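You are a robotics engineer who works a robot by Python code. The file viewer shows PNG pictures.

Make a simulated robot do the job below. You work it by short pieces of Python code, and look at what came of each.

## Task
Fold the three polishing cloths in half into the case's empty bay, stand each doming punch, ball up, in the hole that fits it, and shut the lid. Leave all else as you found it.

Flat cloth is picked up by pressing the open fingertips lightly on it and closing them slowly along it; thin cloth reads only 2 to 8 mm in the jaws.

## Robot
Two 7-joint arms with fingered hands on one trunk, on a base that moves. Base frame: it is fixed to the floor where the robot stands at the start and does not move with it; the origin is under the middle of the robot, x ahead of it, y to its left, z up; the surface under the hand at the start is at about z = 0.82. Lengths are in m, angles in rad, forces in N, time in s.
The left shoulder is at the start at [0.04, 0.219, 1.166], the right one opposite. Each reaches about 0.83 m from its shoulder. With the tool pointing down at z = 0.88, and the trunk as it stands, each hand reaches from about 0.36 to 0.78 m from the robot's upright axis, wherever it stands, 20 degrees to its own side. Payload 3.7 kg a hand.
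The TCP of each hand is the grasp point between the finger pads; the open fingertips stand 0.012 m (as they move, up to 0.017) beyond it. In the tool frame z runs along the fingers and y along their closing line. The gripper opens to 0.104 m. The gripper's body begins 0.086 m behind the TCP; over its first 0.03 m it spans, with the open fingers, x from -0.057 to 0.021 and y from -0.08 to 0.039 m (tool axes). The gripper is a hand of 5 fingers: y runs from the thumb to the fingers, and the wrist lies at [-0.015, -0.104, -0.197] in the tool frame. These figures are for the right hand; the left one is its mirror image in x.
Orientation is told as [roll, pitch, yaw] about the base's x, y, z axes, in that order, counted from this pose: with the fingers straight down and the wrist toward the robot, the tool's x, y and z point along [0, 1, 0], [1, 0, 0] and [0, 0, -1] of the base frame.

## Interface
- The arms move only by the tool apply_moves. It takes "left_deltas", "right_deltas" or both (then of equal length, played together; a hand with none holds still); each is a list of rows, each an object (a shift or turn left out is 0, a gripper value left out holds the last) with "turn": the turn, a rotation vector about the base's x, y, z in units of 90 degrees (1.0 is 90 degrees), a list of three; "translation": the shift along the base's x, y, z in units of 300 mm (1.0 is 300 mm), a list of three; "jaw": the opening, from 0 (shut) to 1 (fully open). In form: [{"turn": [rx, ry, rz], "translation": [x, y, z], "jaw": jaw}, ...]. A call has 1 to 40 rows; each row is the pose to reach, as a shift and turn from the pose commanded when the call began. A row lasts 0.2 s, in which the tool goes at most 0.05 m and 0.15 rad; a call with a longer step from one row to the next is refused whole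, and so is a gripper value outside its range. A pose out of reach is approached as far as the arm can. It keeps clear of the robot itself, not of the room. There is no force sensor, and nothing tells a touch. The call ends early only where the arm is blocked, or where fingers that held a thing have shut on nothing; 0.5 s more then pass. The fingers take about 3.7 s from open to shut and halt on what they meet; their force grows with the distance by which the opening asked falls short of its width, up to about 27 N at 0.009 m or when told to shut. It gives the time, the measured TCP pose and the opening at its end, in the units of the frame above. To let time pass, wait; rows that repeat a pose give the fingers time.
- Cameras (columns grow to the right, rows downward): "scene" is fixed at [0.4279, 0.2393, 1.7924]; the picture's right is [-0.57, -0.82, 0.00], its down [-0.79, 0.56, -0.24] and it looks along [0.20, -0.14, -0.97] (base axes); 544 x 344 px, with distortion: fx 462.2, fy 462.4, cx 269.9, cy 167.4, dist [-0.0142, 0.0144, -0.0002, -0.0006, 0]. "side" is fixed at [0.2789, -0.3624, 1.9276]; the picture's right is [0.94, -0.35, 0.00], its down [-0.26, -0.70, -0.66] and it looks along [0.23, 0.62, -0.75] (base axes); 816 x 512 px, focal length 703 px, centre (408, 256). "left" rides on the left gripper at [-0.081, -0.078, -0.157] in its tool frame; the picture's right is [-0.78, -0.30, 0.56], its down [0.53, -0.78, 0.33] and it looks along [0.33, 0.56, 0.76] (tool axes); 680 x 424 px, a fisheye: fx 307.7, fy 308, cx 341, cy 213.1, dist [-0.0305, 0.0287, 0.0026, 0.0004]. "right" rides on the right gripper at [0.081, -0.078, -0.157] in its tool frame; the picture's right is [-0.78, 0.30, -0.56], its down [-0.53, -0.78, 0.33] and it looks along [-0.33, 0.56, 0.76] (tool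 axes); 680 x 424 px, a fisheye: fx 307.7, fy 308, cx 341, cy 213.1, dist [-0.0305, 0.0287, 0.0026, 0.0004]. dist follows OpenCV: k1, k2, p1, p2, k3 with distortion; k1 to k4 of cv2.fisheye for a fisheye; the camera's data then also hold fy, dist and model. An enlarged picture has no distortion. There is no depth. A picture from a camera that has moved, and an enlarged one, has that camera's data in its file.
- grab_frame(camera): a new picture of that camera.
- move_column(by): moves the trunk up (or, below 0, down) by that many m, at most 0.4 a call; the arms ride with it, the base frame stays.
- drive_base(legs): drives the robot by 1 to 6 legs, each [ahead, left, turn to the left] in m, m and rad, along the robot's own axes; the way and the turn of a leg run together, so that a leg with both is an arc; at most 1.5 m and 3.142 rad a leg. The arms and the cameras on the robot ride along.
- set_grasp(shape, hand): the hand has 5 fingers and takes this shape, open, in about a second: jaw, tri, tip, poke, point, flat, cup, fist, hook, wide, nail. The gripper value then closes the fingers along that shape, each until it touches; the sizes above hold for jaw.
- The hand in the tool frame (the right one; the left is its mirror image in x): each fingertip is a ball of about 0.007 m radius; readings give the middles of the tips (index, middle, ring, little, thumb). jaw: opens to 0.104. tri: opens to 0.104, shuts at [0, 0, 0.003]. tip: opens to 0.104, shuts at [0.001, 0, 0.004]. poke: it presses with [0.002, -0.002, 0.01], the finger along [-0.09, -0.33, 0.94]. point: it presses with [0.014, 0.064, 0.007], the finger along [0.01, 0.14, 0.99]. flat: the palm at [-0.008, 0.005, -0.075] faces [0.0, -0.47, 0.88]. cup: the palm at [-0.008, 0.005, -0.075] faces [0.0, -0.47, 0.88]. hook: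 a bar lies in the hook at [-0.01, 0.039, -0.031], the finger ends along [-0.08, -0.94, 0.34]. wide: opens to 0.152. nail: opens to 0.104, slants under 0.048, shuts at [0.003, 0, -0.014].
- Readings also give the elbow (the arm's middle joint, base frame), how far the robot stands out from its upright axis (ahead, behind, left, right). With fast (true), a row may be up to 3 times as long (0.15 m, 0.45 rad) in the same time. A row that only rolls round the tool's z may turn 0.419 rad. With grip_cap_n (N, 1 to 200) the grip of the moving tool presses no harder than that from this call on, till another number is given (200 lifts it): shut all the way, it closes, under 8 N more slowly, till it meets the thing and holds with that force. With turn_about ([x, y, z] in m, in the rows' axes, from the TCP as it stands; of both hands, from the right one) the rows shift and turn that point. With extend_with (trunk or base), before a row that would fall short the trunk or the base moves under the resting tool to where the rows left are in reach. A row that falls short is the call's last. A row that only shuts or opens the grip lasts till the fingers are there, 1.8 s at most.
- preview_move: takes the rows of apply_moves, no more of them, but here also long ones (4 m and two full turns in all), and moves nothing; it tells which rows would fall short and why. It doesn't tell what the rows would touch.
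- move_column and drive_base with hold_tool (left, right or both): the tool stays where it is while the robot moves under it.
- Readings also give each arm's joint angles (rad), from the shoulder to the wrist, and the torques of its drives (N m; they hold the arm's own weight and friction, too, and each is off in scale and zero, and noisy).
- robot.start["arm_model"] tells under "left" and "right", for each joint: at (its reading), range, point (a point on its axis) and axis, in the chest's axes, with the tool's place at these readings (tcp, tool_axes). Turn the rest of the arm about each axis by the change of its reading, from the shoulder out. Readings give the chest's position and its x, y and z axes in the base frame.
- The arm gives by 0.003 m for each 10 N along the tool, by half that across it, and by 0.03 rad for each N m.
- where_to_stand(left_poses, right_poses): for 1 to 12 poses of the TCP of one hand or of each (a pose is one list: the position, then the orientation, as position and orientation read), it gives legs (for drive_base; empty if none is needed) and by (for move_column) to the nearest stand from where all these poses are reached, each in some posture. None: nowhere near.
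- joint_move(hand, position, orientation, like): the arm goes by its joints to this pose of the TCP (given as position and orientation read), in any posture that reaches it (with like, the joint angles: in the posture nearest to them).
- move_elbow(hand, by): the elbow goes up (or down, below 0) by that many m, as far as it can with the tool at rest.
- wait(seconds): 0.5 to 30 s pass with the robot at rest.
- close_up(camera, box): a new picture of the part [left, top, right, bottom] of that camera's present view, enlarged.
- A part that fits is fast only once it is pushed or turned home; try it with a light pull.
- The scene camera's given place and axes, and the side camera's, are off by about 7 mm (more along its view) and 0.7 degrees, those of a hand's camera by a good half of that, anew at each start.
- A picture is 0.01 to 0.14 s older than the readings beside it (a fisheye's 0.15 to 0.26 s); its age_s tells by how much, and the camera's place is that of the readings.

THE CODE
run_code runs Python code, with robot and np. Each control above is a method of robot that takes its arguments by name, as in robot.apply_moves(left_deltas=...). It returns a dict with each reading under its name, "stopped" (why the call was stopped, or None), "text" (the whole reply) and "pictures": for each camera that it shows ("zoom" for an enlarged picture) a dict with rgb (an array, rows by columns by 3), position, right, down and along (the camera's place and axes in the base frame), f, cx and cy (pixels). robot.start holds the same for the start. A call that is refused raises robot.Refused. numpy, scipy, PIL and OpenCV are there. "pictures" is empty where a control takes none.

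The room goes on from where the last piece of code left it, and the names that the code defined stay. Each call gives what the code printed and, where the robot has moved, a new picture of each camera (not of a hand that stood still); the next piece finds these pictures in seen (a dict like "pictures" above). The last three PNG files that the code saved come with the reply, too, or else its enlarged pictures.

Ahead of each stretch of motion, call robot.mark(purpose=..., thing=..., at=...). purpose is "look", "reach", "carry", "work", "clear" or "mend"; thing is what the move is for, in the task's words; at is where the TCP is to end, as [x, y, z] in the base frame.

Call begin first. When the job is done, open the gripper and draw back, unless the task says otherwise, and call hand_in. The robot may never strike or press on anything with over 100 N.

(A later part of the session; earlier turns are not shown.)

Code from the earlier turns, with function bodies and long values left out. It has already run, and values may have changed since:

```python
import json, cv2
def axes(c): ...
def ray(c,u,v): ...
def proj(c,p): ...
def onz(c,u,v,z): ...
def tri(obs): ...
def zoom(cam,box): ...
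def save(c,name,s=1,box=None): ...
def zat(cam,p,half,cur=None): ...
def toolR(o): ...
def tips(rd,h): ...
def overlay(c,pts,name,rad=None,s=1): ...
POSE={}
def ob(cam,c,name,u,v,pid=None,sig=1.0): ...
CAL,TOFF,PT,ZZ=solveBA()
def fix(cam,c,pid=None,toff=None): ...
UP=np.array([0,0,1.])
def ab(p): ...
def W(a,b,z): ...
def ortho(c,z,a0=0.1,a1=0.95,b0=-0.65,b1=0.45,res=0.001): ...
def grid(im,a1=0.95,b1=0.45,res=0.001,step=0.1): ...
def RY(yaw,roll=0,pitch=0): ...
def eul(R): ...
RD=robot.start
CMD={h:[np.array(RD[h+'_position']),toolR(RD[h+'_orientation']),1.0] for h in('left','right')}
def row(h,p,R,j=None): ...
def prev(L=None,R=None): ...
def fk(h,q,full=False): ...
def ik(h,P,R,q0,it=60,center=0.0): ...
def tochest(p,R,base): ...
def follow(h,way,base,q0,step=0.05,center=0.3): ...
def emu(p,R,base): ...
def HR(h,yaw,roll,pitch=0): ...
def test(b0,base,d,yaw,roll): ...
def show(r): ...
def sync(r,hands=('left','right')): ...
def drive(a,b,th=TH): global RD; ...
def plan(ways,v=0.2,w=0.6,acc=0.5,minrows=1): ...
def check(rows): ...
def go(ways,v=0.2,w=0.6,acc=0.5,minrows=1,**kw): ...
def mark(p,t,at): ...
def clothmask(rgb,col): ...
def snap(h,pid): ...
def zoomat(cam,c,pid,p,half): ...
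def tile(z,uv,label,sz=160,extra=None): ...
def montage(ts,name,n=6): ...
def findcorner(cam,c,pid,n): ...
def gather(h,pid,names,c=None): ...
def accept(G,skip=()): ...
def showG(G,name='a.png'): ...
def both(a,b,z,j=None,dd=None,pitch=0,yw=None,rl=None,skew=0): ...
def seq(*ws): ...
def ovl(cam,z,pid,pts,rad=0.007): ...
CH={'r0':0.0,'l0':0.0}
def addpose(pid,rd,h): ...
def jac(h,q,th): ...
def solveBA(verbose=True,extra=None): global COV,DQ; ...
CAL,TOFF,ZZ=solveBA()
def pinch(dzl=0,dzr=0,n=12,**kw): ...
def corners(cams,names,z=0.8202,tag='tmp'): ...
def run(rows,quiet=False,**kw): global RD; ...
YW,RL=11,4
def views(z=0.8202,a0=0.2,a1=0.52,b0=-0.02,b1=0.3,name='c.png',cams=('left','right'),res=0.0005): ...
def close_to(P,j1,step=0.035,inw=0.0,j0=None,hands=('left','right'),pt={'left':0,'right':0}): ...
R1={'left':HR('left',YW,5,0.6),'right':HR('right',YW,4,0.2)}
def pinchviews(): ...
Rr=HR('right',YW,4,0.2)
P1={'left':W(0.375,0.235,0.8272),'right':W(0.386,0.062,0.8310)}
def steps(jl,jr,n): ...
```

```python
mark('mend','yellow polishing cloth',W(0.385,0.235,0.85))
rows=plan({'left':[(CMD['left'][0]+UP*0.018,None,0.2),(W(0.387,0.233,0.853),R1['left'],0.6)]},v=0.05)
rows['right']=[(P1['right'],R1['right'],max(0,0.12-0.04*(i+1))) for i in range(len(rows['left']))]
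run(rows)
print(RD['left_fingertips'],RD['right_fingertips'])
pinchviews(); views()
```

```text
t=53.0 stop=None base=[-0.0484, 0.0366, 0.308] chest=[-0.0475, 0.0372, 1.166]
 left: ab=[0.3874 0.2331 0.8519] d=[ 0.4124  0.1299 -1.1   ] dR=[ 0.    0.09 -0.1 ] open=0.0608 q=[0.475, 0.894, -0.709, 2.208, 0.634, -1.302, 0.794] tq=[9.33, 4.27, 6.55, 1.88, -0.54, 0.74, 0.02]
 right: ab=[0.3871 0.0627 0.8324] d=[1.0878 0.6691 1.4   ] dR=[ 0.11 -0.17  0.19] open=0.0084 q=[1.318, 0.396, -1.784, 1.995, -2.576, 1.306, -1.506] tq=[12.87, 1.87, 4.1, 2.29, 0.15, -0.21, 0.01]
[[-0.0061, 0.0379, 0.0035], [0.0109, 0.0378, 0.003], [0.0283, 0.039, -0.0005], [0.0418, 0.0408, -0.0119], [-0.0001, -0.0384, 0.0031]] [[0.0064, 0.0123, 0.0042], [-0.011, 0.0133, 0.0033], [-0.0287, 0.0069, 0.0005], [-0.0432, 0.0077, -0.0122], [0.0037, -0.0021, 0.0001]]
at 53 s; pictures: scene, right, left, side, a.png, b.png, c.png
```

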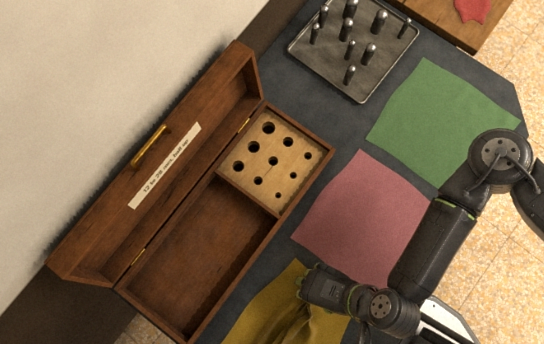

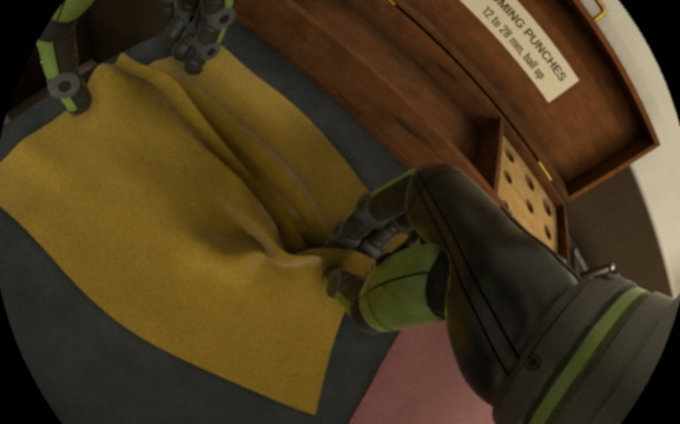

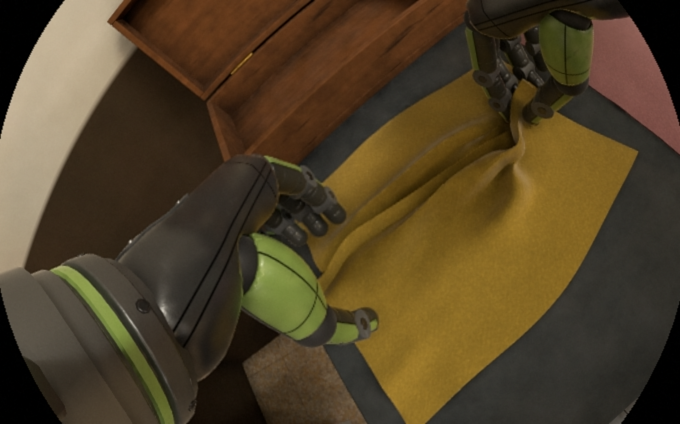

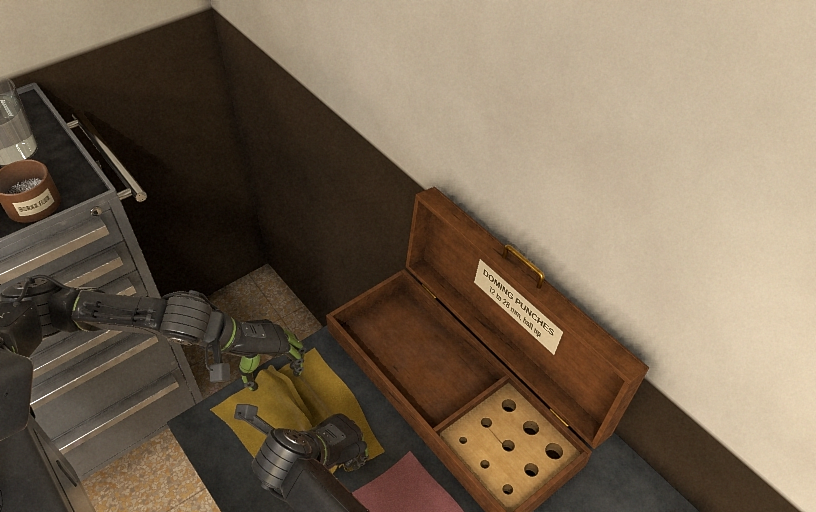

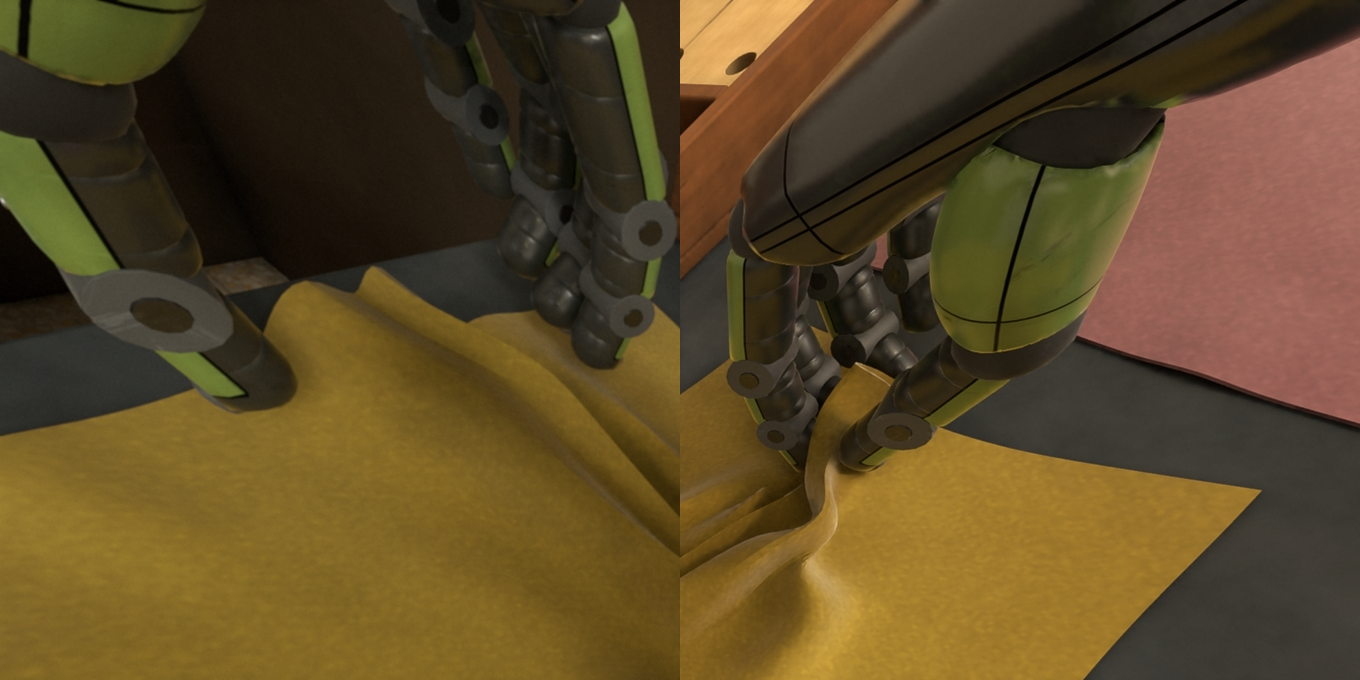

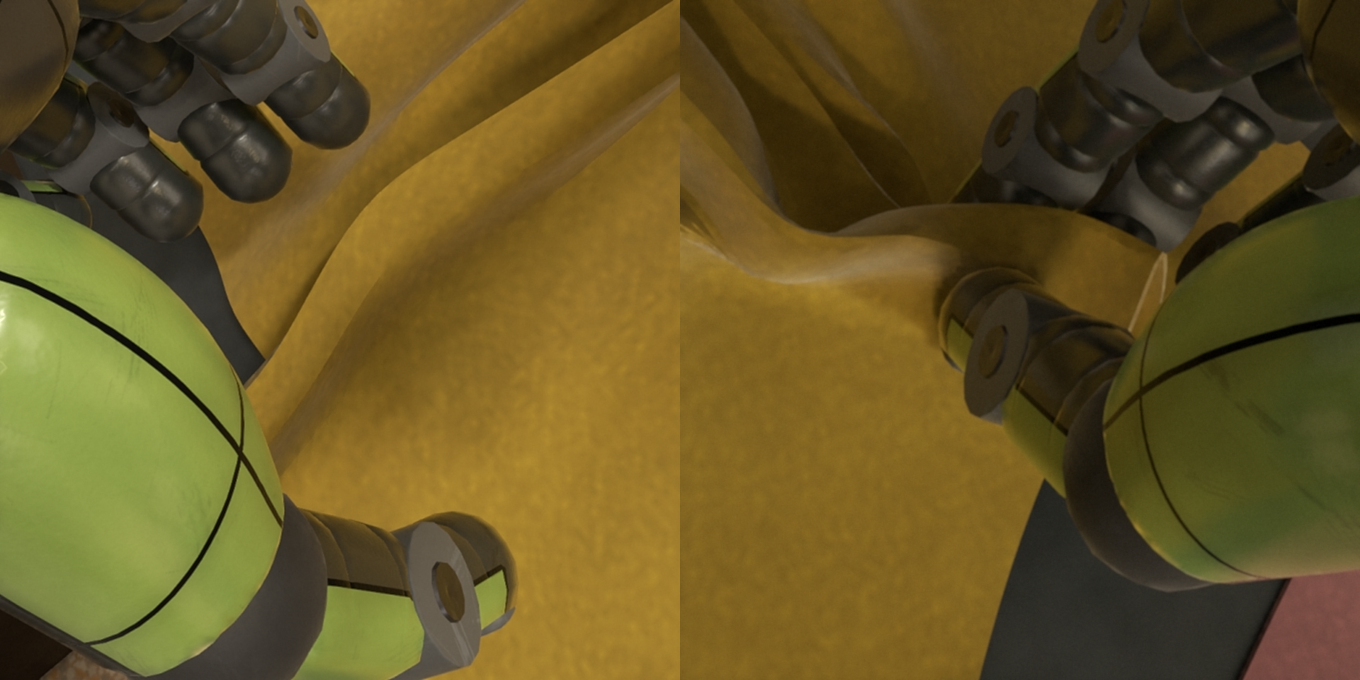

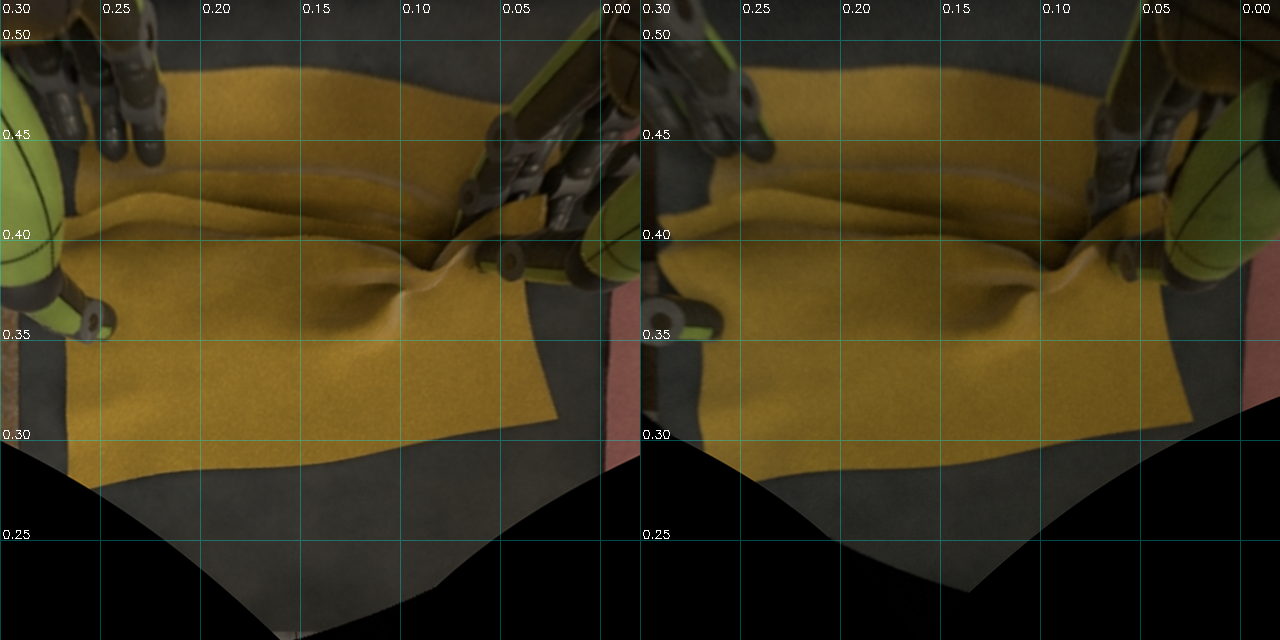

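```python
mark('mend','yellow polishing cloth',W(0.39,0.233,0.828))
P1['left']=W(0.390,0.233,0.8270); R1['left']=HR('left',YW,5,1.2)
go({'left':[(P1['left']+UP*0.012,R1['left'],0.47),(P1['left'],R1['left'],0.47)]},v=0.04,quiet=True)
run({'left':[(P1['left'],R1['left'],max(0,0.47-0.0392*(i+1))) for i in range(12)]})
print(RD['left_fingertips'],RD['right_fingertips'])
pinchviews(); views()
```

```text
t=57.7 stop=None base=[-0.0484, 0.0366, 0.308] chest=[-0.0478, 0.0371, 1.1663]
 left: ab=[0.3917 0.2329 0.8282] d=[ 1.7476 -0.1067  1.2   ] dR=[-0.08 -0.18 -0.09] open=0.0104 q=[0.443, 0.874, -0.731, 2.152, 0.593, -1.248, 0.777] tq=[6.14, 4.74, 4.07, 1.61, -0.05, -0.14, -0.05]
 right: ab=[0.3867 0.063  0.8325] d=[0.6728 1.0124 1.5   ] dR=[ 0.21 -0.11  0.19] open=0.0052 q=[1.318, 0.396, -1.782, 1.995, -2.576, 1.306, -1.506] tq=[13.16, 2.24, 4.02, 1.7, 0.07, -0.02, -0.08]
[[-0.0052, 0.0136, 0.003], [0.0101, 0.0129, 0.0029], [0.0269, 0.0078, -0.0006], [0.0416, 0.0099, -0.0119], [-0.001, -0.0007, -0.0013]] [[0.0051, 0.0135, 0.0043], [-0.012, 0.0108, 0.0028], [-0.0285, 0.0062, -0.0002], [-0.0432, 0.0077, -0.0122], [0.0018, -0.0013, -0.0001]]
at 58 s; pictures: scene, right, left, side, a.png, b.png, c.png
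```

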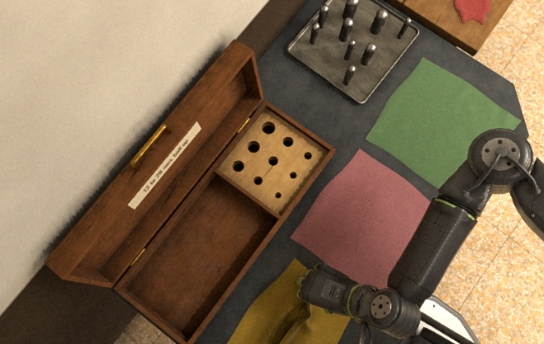

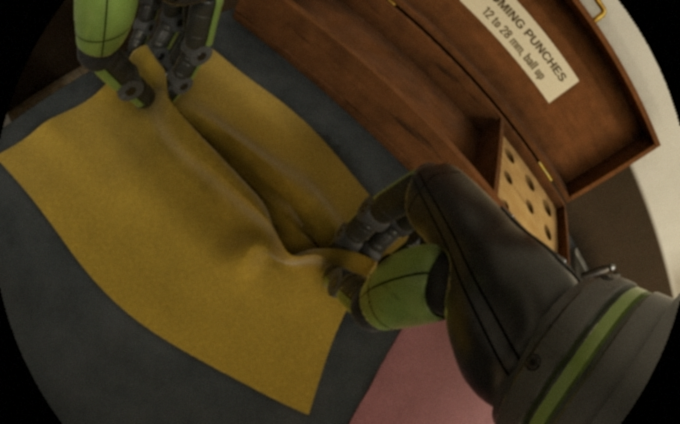

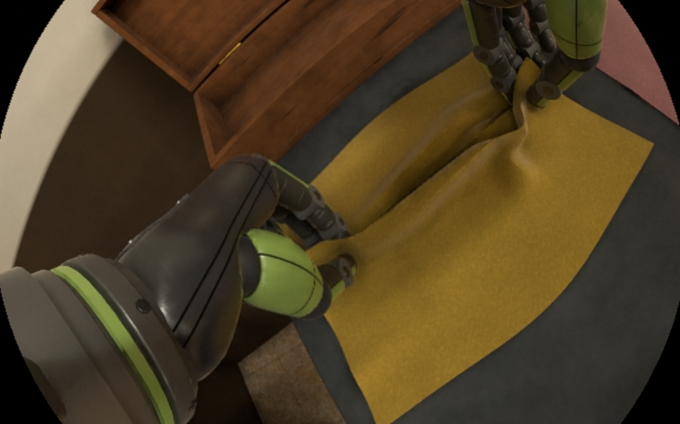

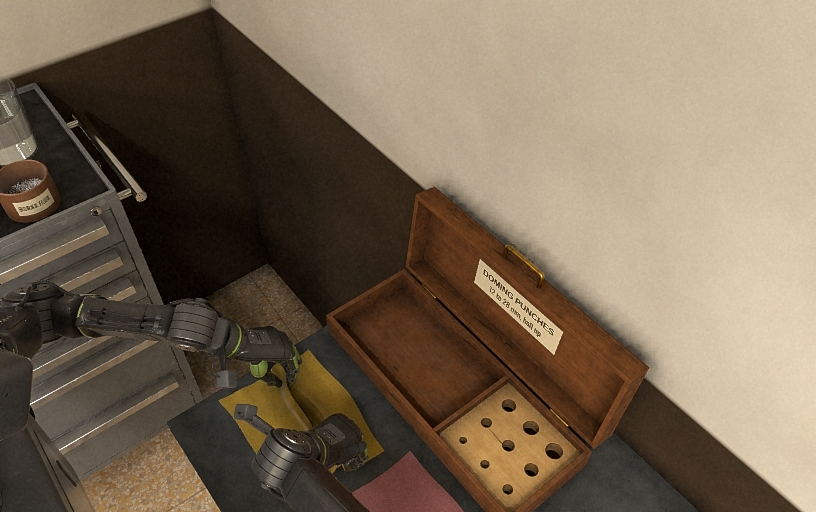

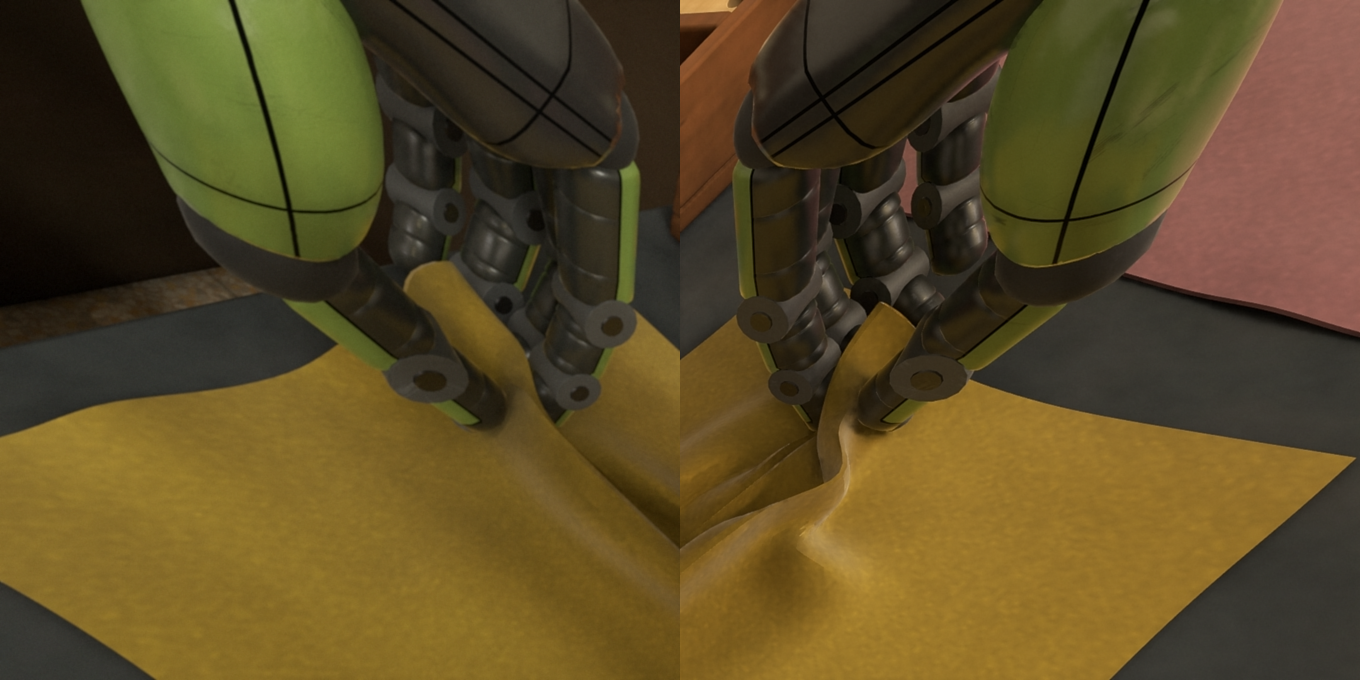

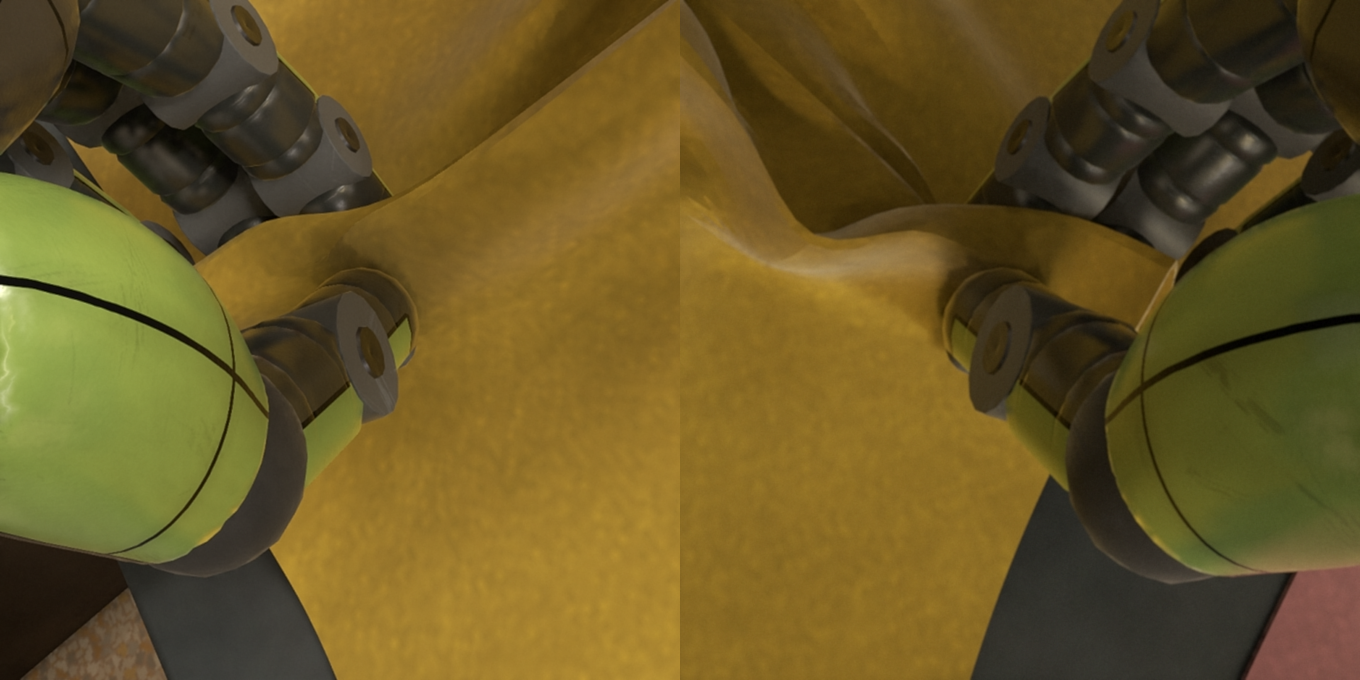

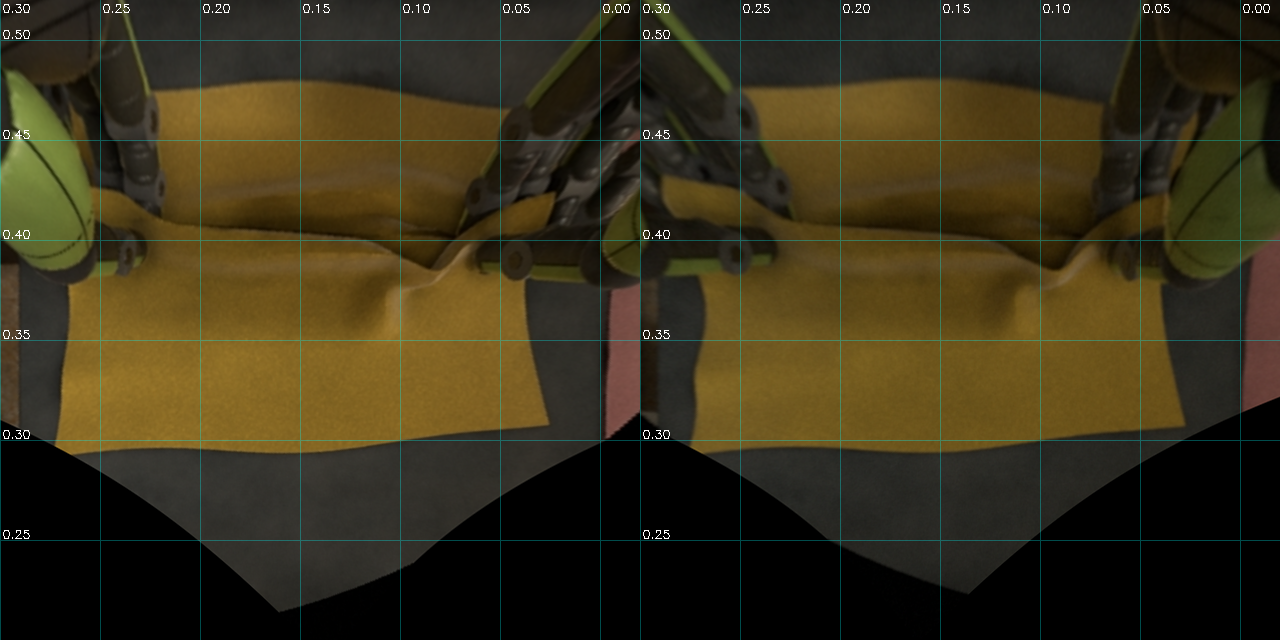

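```python
mark('carry','yellow polishing cloth',W(0.45,0.135,0.985))
YW,RL=10,6
w0={h:(CMD[h][0]+UP*0.03,None,0) for h in CMD}
go(seq(w0,both(0.40,0.145,0.93,0,dd=0.085),both(0.45,0.135,0.985,0,dd=0.085)),v=0.1)
print(RD['left_fingertips'],RD['right_fingertips'])
zoom('side',[200,290,480,500]);
```

```text
t=60.6 stop=None base=[-0.0484, 0.0366, 0.308] chest=[-0.047, 0.0372, 1.1661]
 left: ab=[0.4503 0.2196 0.9839] d=[ 0.2746 -0.4362 -1.1   ] dR=[0.07 0.24 0.11] open=0.0016 q=[0.887, 0.731, -0.641, 2.065, 0.878, -1.62, 0.74] tq=[12.4, 3.02, 7.18, 1.07, -0.65, 0.72, -0.02]
 right: ab=[0.4499 0.0506 0.9841] d=[-0.0982  0.5888 -0.9   ] dR=[-0.09  0.21 -0.07] open=0.0044 q=[1.59, 0.456, -1.546, 1.911, -2.147, 1.339, -1.758] tq=[16.72, 2.56, 6.18, 0.23, -1.26, -0.27, 0.01]
[[-0.0068, 0.0137, 0.0048], [0.0108, 0.0062, 0.0024], [0.0264, 0.0029, 0.0005], [0.043, 0.0049, -0.0119], [-0.002, 0.0019, -0.0008]] [[0.0057, 0.013, 0.0053], [-0.0116, 0.01, 0.0038], [-0.0281, 0.005, 0.0005], [-0.0432, 0.0071, -0.0115], [0.0018, -0.0013, -0.0001]]
at 61 s; pictures: scene, right, left, side, 207_zoom.png
```

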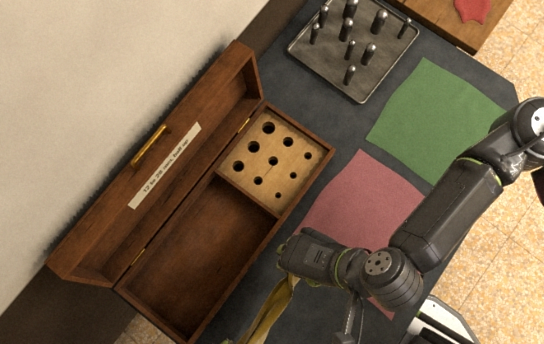

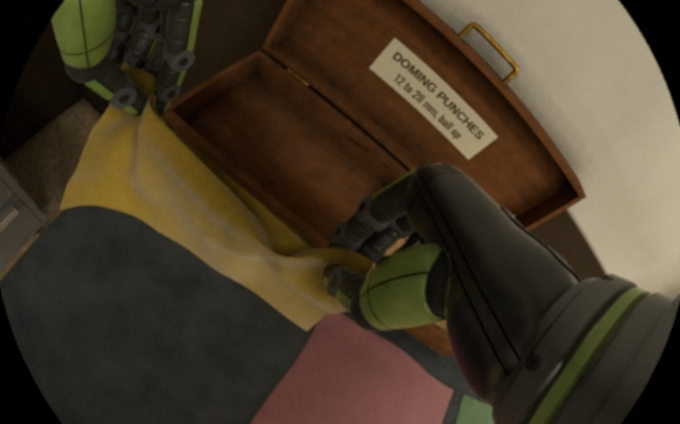

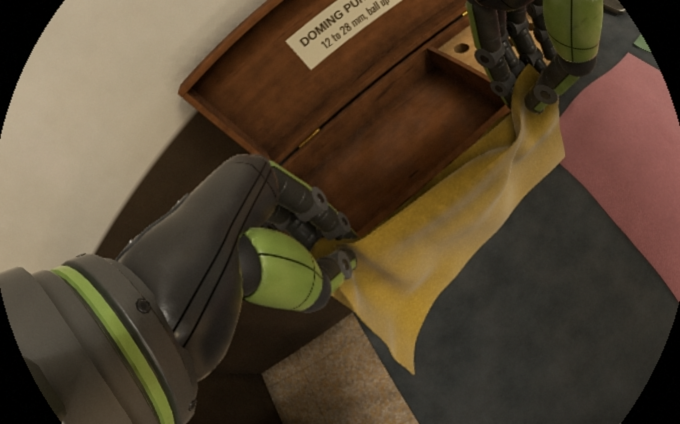

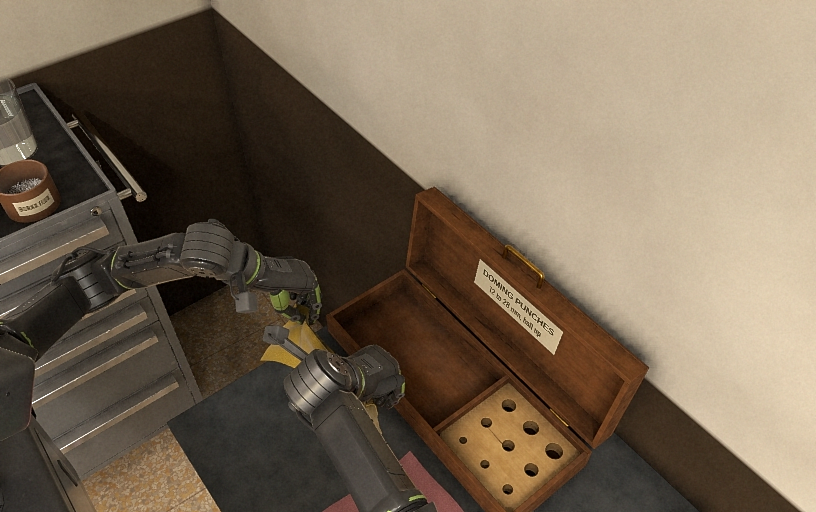

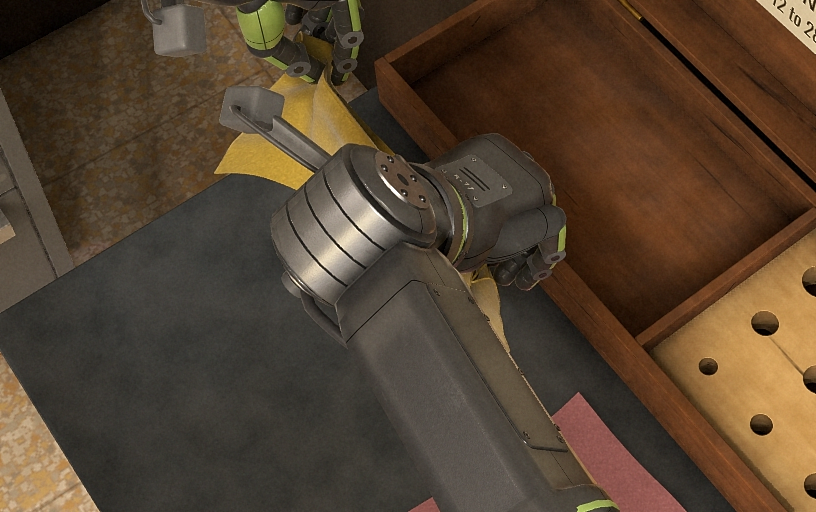

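```python
def cur(h):
    if h in('left','right'):
        pid='t'+h[0]; c=snap(h,pid); TOFF[pid]=jac(h,POSE[pid][3],CH[pid])@DQ[h]; return fix(h,c,pid)
    return fix(h,robot.grab_frame(camera=h)['pictures'][h])
def zf(h,box):
    if h in('left','right'):
        pid='t'+h[0]; addpose(pid,RD,h); TOFF[pid]=jac(h,POSE[pid][3],CH[pid])@DQ[h]; return fix(h,zoom(h,box),pid)
    return fix(h,zoom(h,box))
cl,cr=cur('left'),cur('right')
for n,a,b in(('nl',(413,375),(61,209)),('nr',(565,156),(307,331))):
    p,e=tri([(cl,*a),(cr,*b)]); print(n,ab(p),e)
zs=zf('scene',[200,210,360,344]); zl=zf('left',[300,50,600,390]); zr=zf('right',[40,50,380,350])
```

```text
nl [0.3743 0.2398 0.9137] [0.0011 0.0011]
nr [0.4321 0.0225 0.9039] [0. 0.]
at 61 s; pictures: 211_zoom.png, 212_zoom.png, 213_zoom.png
```

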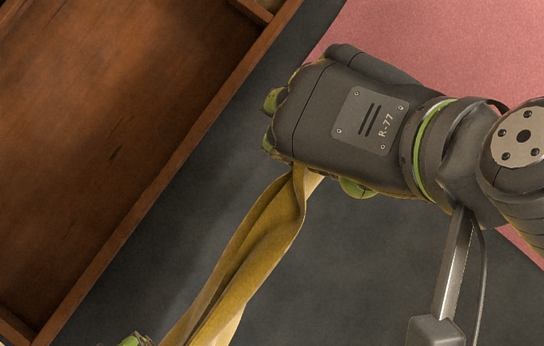

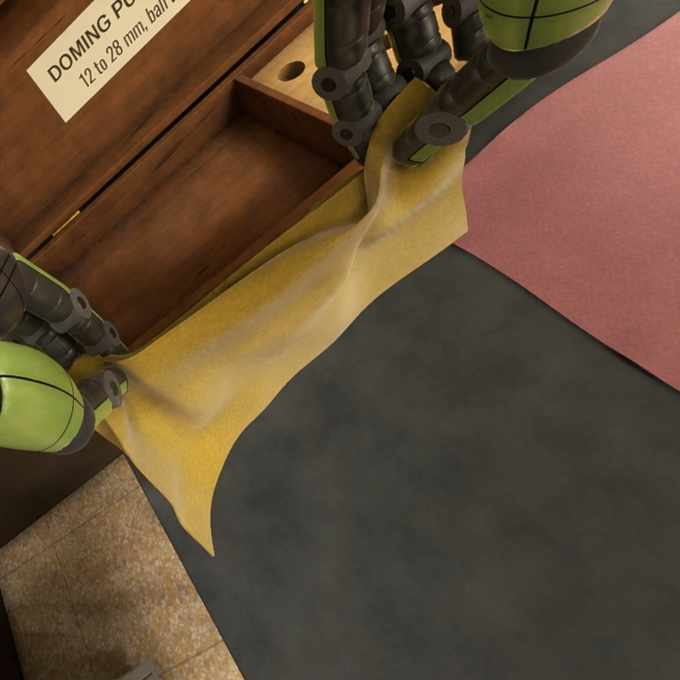

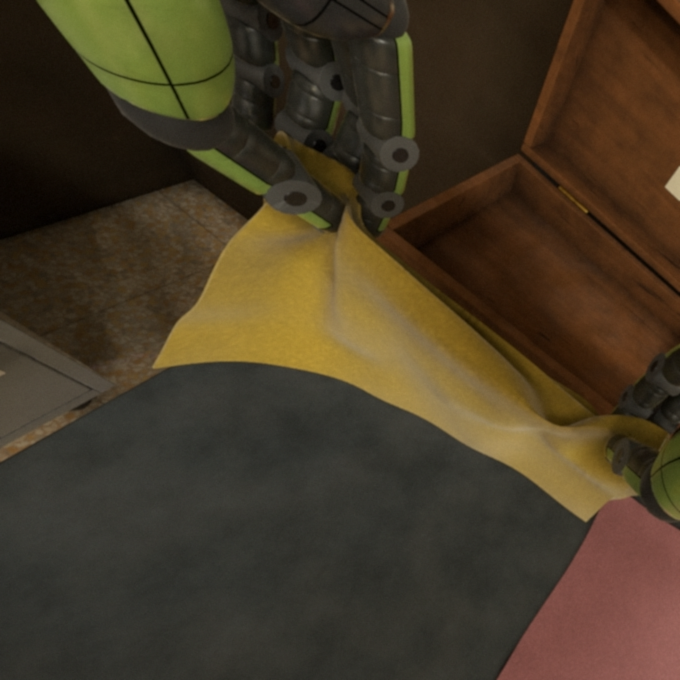

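```python
BC=0.126
mark('carry','yellow polishing cloth',W(0.648,BC,0.862))
go(seq(both(0.505,BC,0.94,0),both(0.57,BC,0.915,0),both(0.62,BC,0.882,0),both(0.648,BC,0.862,0)),v=0.1)
zoom('side',[320,270,520,440]); views(0.835,0.48,0.76,-0.06,0.31,cams=('left','right'))
```

```text
t=64.9 stop=None base=[-0.0484, 0.0366, 0.308] chest=[-0.0449, 0.0375, 1.1662]
 left: ab=[0.6486 0.2103 0.861 ] d=[ 0.6328 -0.7176 -1.    ] dR=[ 0.06  0.3  -0.01] open=0.0012 q=[1.04, 0.33, -0.764, 0.991, 0.761, -1.086, 0.251] tq=[18.91, 1.78, 5.41, 2.57, -0.53, 0.78, 0.02]
 right: ab=[0.648  0.0406 0.8603] d=[ 0.0461 -0.3591 -1.7   ] dR=[ 0.01  0.26 -0.07] open=0.0044 q=[1.377, 0.113, -1.58, 0.81, -2.012, 0.827, -2.423] tq=[21.56, 3.01, 4.42, 0.56, -0.9, -0.52, 0.01]
at 65 s; pictures: scene, right, left, side, c.png
```

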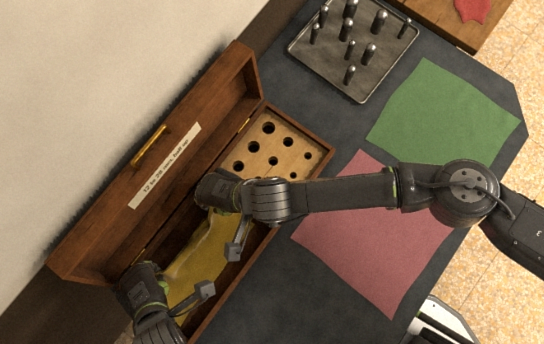

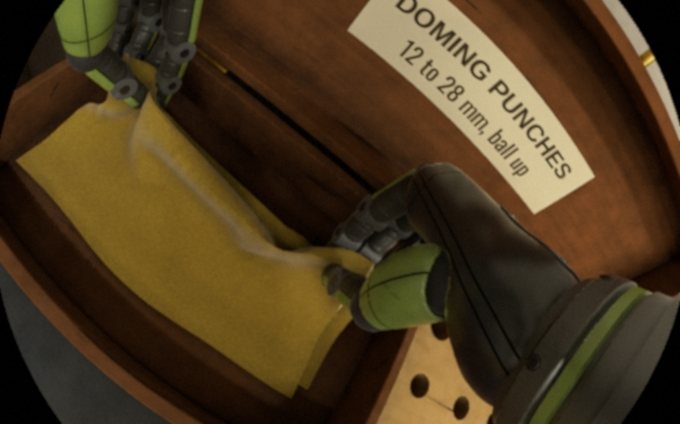

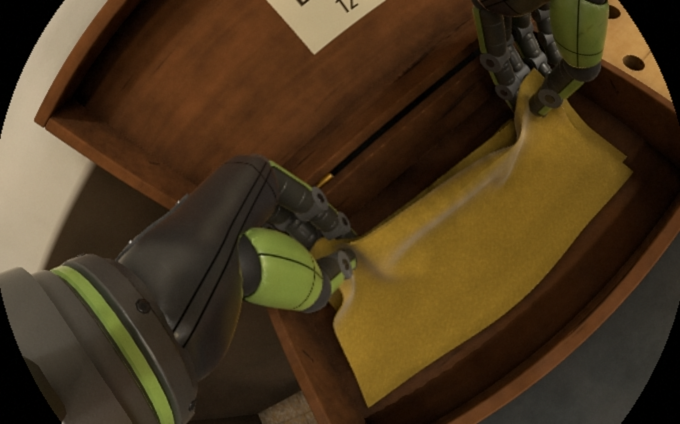

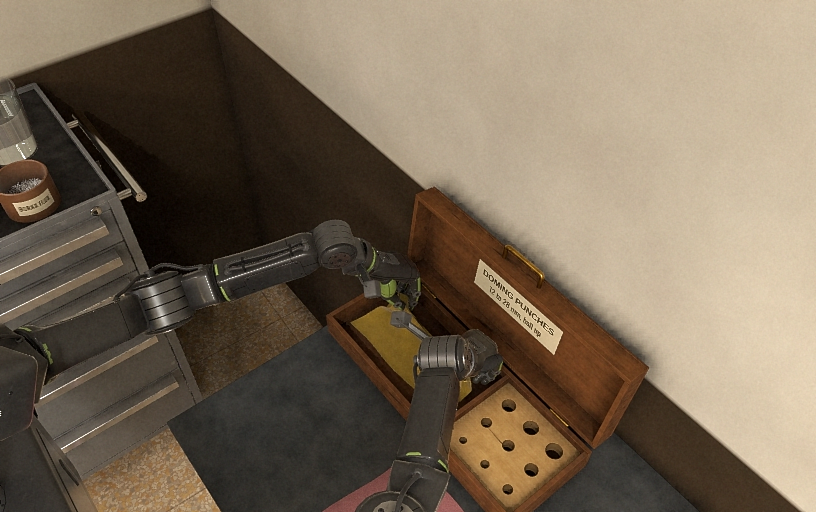

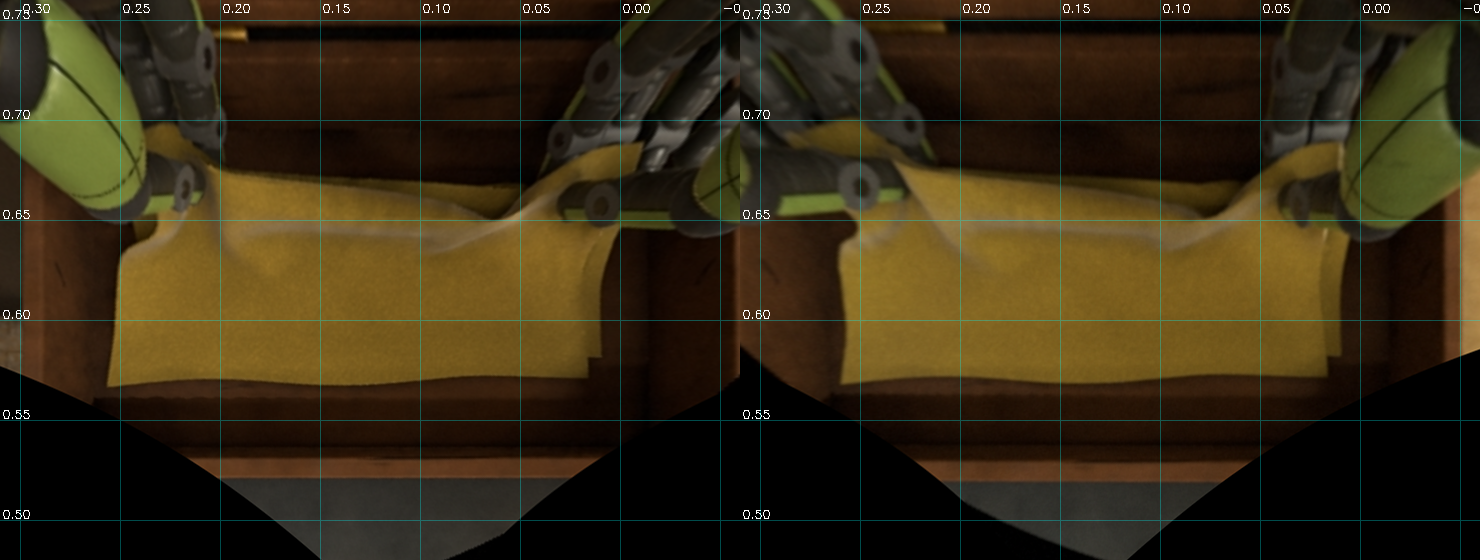

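```python
mark('clear','yellow polishing cloth',W(0.63,BC,0.95))
go(seq(both(0.646,BC,0.858,0.16),both(0.652,BC,0.885,0.25),both(0.655,BC,0.915,0.33),both(0.63,BC,0.95,0.45)),v=0.08)
zoom('side',[320,270,520,440]); views(0.835,0.48,0.76,-0.06,0.31,cams=('left','right'))
```

```text
t=68.0 stop=None base=[-0.0484, 0.0366, 0.308] chest=[-0.045, 0.0376, 1.1662]
 left: ab=[0.6306 0.2108 0.9481] d=[ 0.6325 -0.1898 -1.9   ] dR=[ 0.06  0.3  -0.01] open=0.0452 q=[1.127, 0.401, -0.754, 1.194, 0.803, -1.297, 0.346] tq=[19.2, -0.06, 6.1, 1.99, -0.23, 0.8, -0.05]
 right: ab=[0.6307 0.0404 0.9489] d=[ 0.7498 -0.5824 -1.1   ] dR=[-0.09  0.21 -0.07] open=0.0452 q=[1.524, 0.209, -1.555, 1.038, -1.983, 0.998, -2.335] tq=[21.22, 2.23, 5.5, 0.66, -0.7, -0.58, 0.04]
at 68 s; pictures: scene, right, left, side, c.png
```

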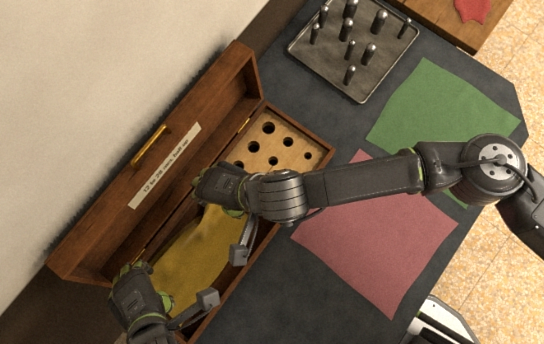

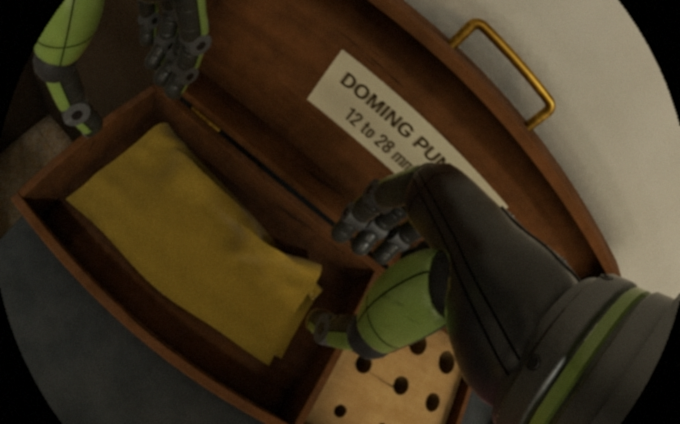

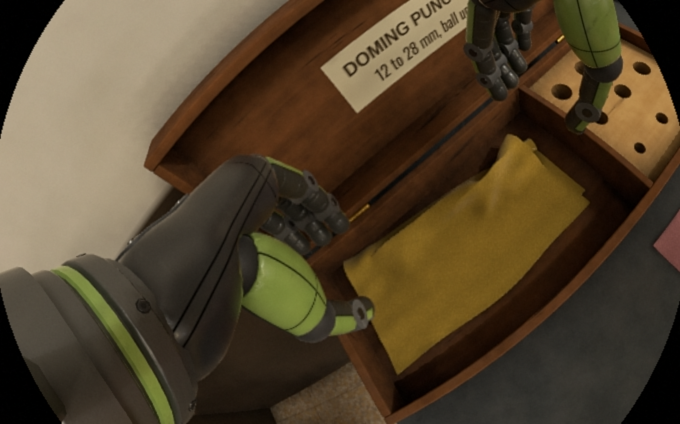

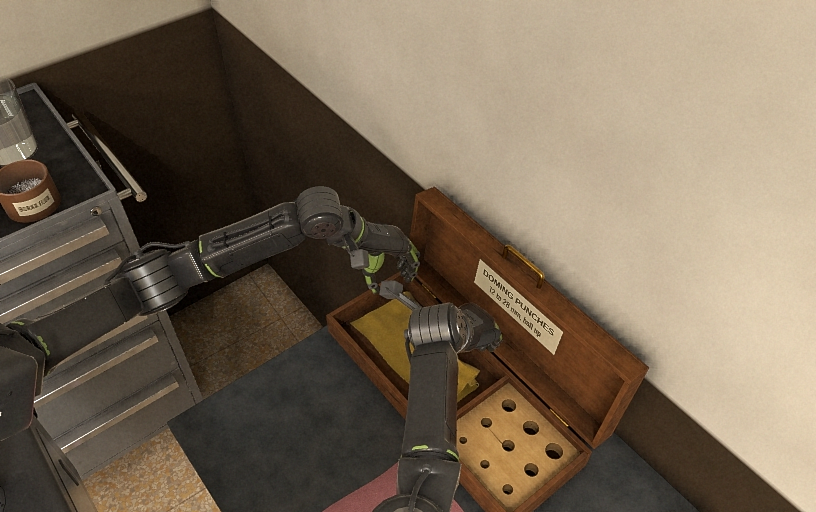

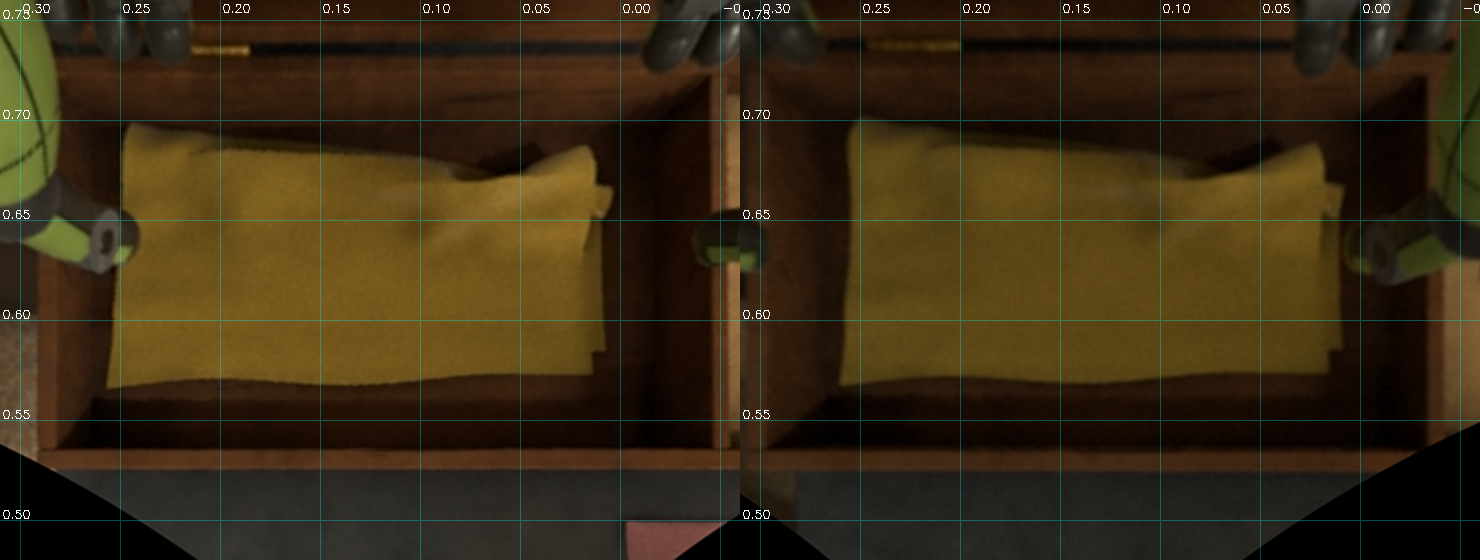

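```python
def findhole(cam,c,pid,i,half=45):
    p=PT[f'h{i}']; z=zoomat(cam,c,pid,p,half)
    if z is None: return None
    zf_=fix(cam,z,pid); r0=HD[i]/2; res=0.0001; N=int((r0+0.007)/res)
    pa=ab(p); im=ortho(zf_,p[2],pa[0]-N*res,pa[0]+N*res,pa[1]-N*res,pa[1]+N*res,res)
    g=cv2.GaussianBlur(im.astype('f4').sum(2),(0,0),2.0)
    gy,gx=np.gradient(g); th=np.linspace(0,2*np.pi,90,endpoint=False); cs,sn=np.cos(th),np.sin(th)
    from scipy.ndimage import map_coordinates as mc
    def score(x):
        X=x[0]+x[2]*cs; Y=x[1]+x[2]*sn; e=mc(gx,[Y,X],order=1)*cs+mc(gy,[Y,X],order=1)*sn
        return -np.sum(np.sqrt(np.maximum(e,0)+0.05))
    best=min(((score([N+dx,N+dy,r0/res]),N+dx,N+dy) for dx in range(-45,46,3) for dy in range(-45,46,3)))
    from scipy.optimize import minimize
    s=minimize(score,[best[1],best[2],r0/res],method='Nelder-Mead',options=dict(initial_simplex=np.array([best[1],best[2],r0/res])+np.r_[np.zeros((1,3)),np.eye(3)*3]))
    x=s.x; q=W(pa[0]+(N-x[1])*res,pa[1]+(N-x[0])*res,p[2])
    v=im.copy(); cv2.circle(v,(int(x[0]),int(x[1])),int(x[2]),(0,255,255),1); v=cv2.resize(v,(160,160),interpolation=cv2.INTER_AREA)
    cv2.putText(v,f'{pid or cam} h{i} {2*x[2]*res*1000:.1f}',(2,12),0,0.45,(255,255,255),1)
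    return dict(cam=cam,pid=pid,i=i,z=z,uv=proj(zf_,q),q=q,d=2*x[2]*res,s=-s.fun/90,tile=v)
HD=[0.030,0.028,0.026,0.024,0.022,0.020,0.018,0.016,0.014]
def holes(cam,pid,idx=range(9),half=45):
    if pid: c=snap(cam,pid); TOFF[pid]=jac(cam,POSE[pid][3],CH[pid])@DQ[cam]
    else: c=robot.grab_frame(camera=cam)['pictures'][cam]
    out=[x for x in(findhole(cam,c,pid,i,half) for i in idx) if x]
    for x in out: print(pid or cam,x['i'],((ab(x['q'])-ab(PT[f"h{x['i']}"]))*1000)[:2].round(1),round(x['d']*1000,1),round(x['s'],2))
    return out
HH=holes('right','r3')+holes('left','l3')+holes('side',None,half=25)
montage([x['tile'] for x in HH],'a.png',9)
zl=zf('left',[420,110,610,260]); zr=zf('right',[210,210,350,380])
save(np.hstack([zl['rgb'],zr['rgb']]),'b.png')
```

```text
r3 0 [-1.   1.7] 28.7 5.28
r3 1 [-1.1  1.2] 26.5 3.35
r3 2 [-4.6  4. ] 26.2 0.98
r3 3 [-0.9  1.6] 22.9 5.8
r3 4 [-0.8  1.3] 20.9 5.94
r3 5 [-0.7  1.2] 18.9 5.02
r3 8 [-0.7  1.1] 13.1 6.25
l3 0 [4.3 4. ] 30.2 1.06
l3 1 [-2.2  0.8] 26.9 2.58
l3 2 [-2.4  0.3] 24.7 6.2
l3 3 [-1.1  0.1] 22.9 5.78
l3 4 [-1.3 -0.1] 20.8 5.78
l3 5 [-1.5 -0.3] 18.9 4.17
l3 7 [-0.8 -0.8] 15.0 6.35
l3 8 [-0.9 -1. ] 13.0 6.21
side 0 [-0.2 -0.4] 28.9 6.39
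side 1 [-0.1 -0.3] 26.9 6.06
side 2 [-0.2 -0.3] 24.9 6.15
side 3 [-0.3 -0.2] 23.0 6.46
side 4 [-0.2 -0.3] 21.0 6.41
side 5 [-0.  -0.3] 19.0 6.23
side 6 [-0.1 -0.1] 17.0 6.67
side 7 [-0.1 -0.2] 15.1 6.55
side 8 [-0.1 -0.2] 13.0 6.32
at 68 s; pictures: a.png, b.png
```

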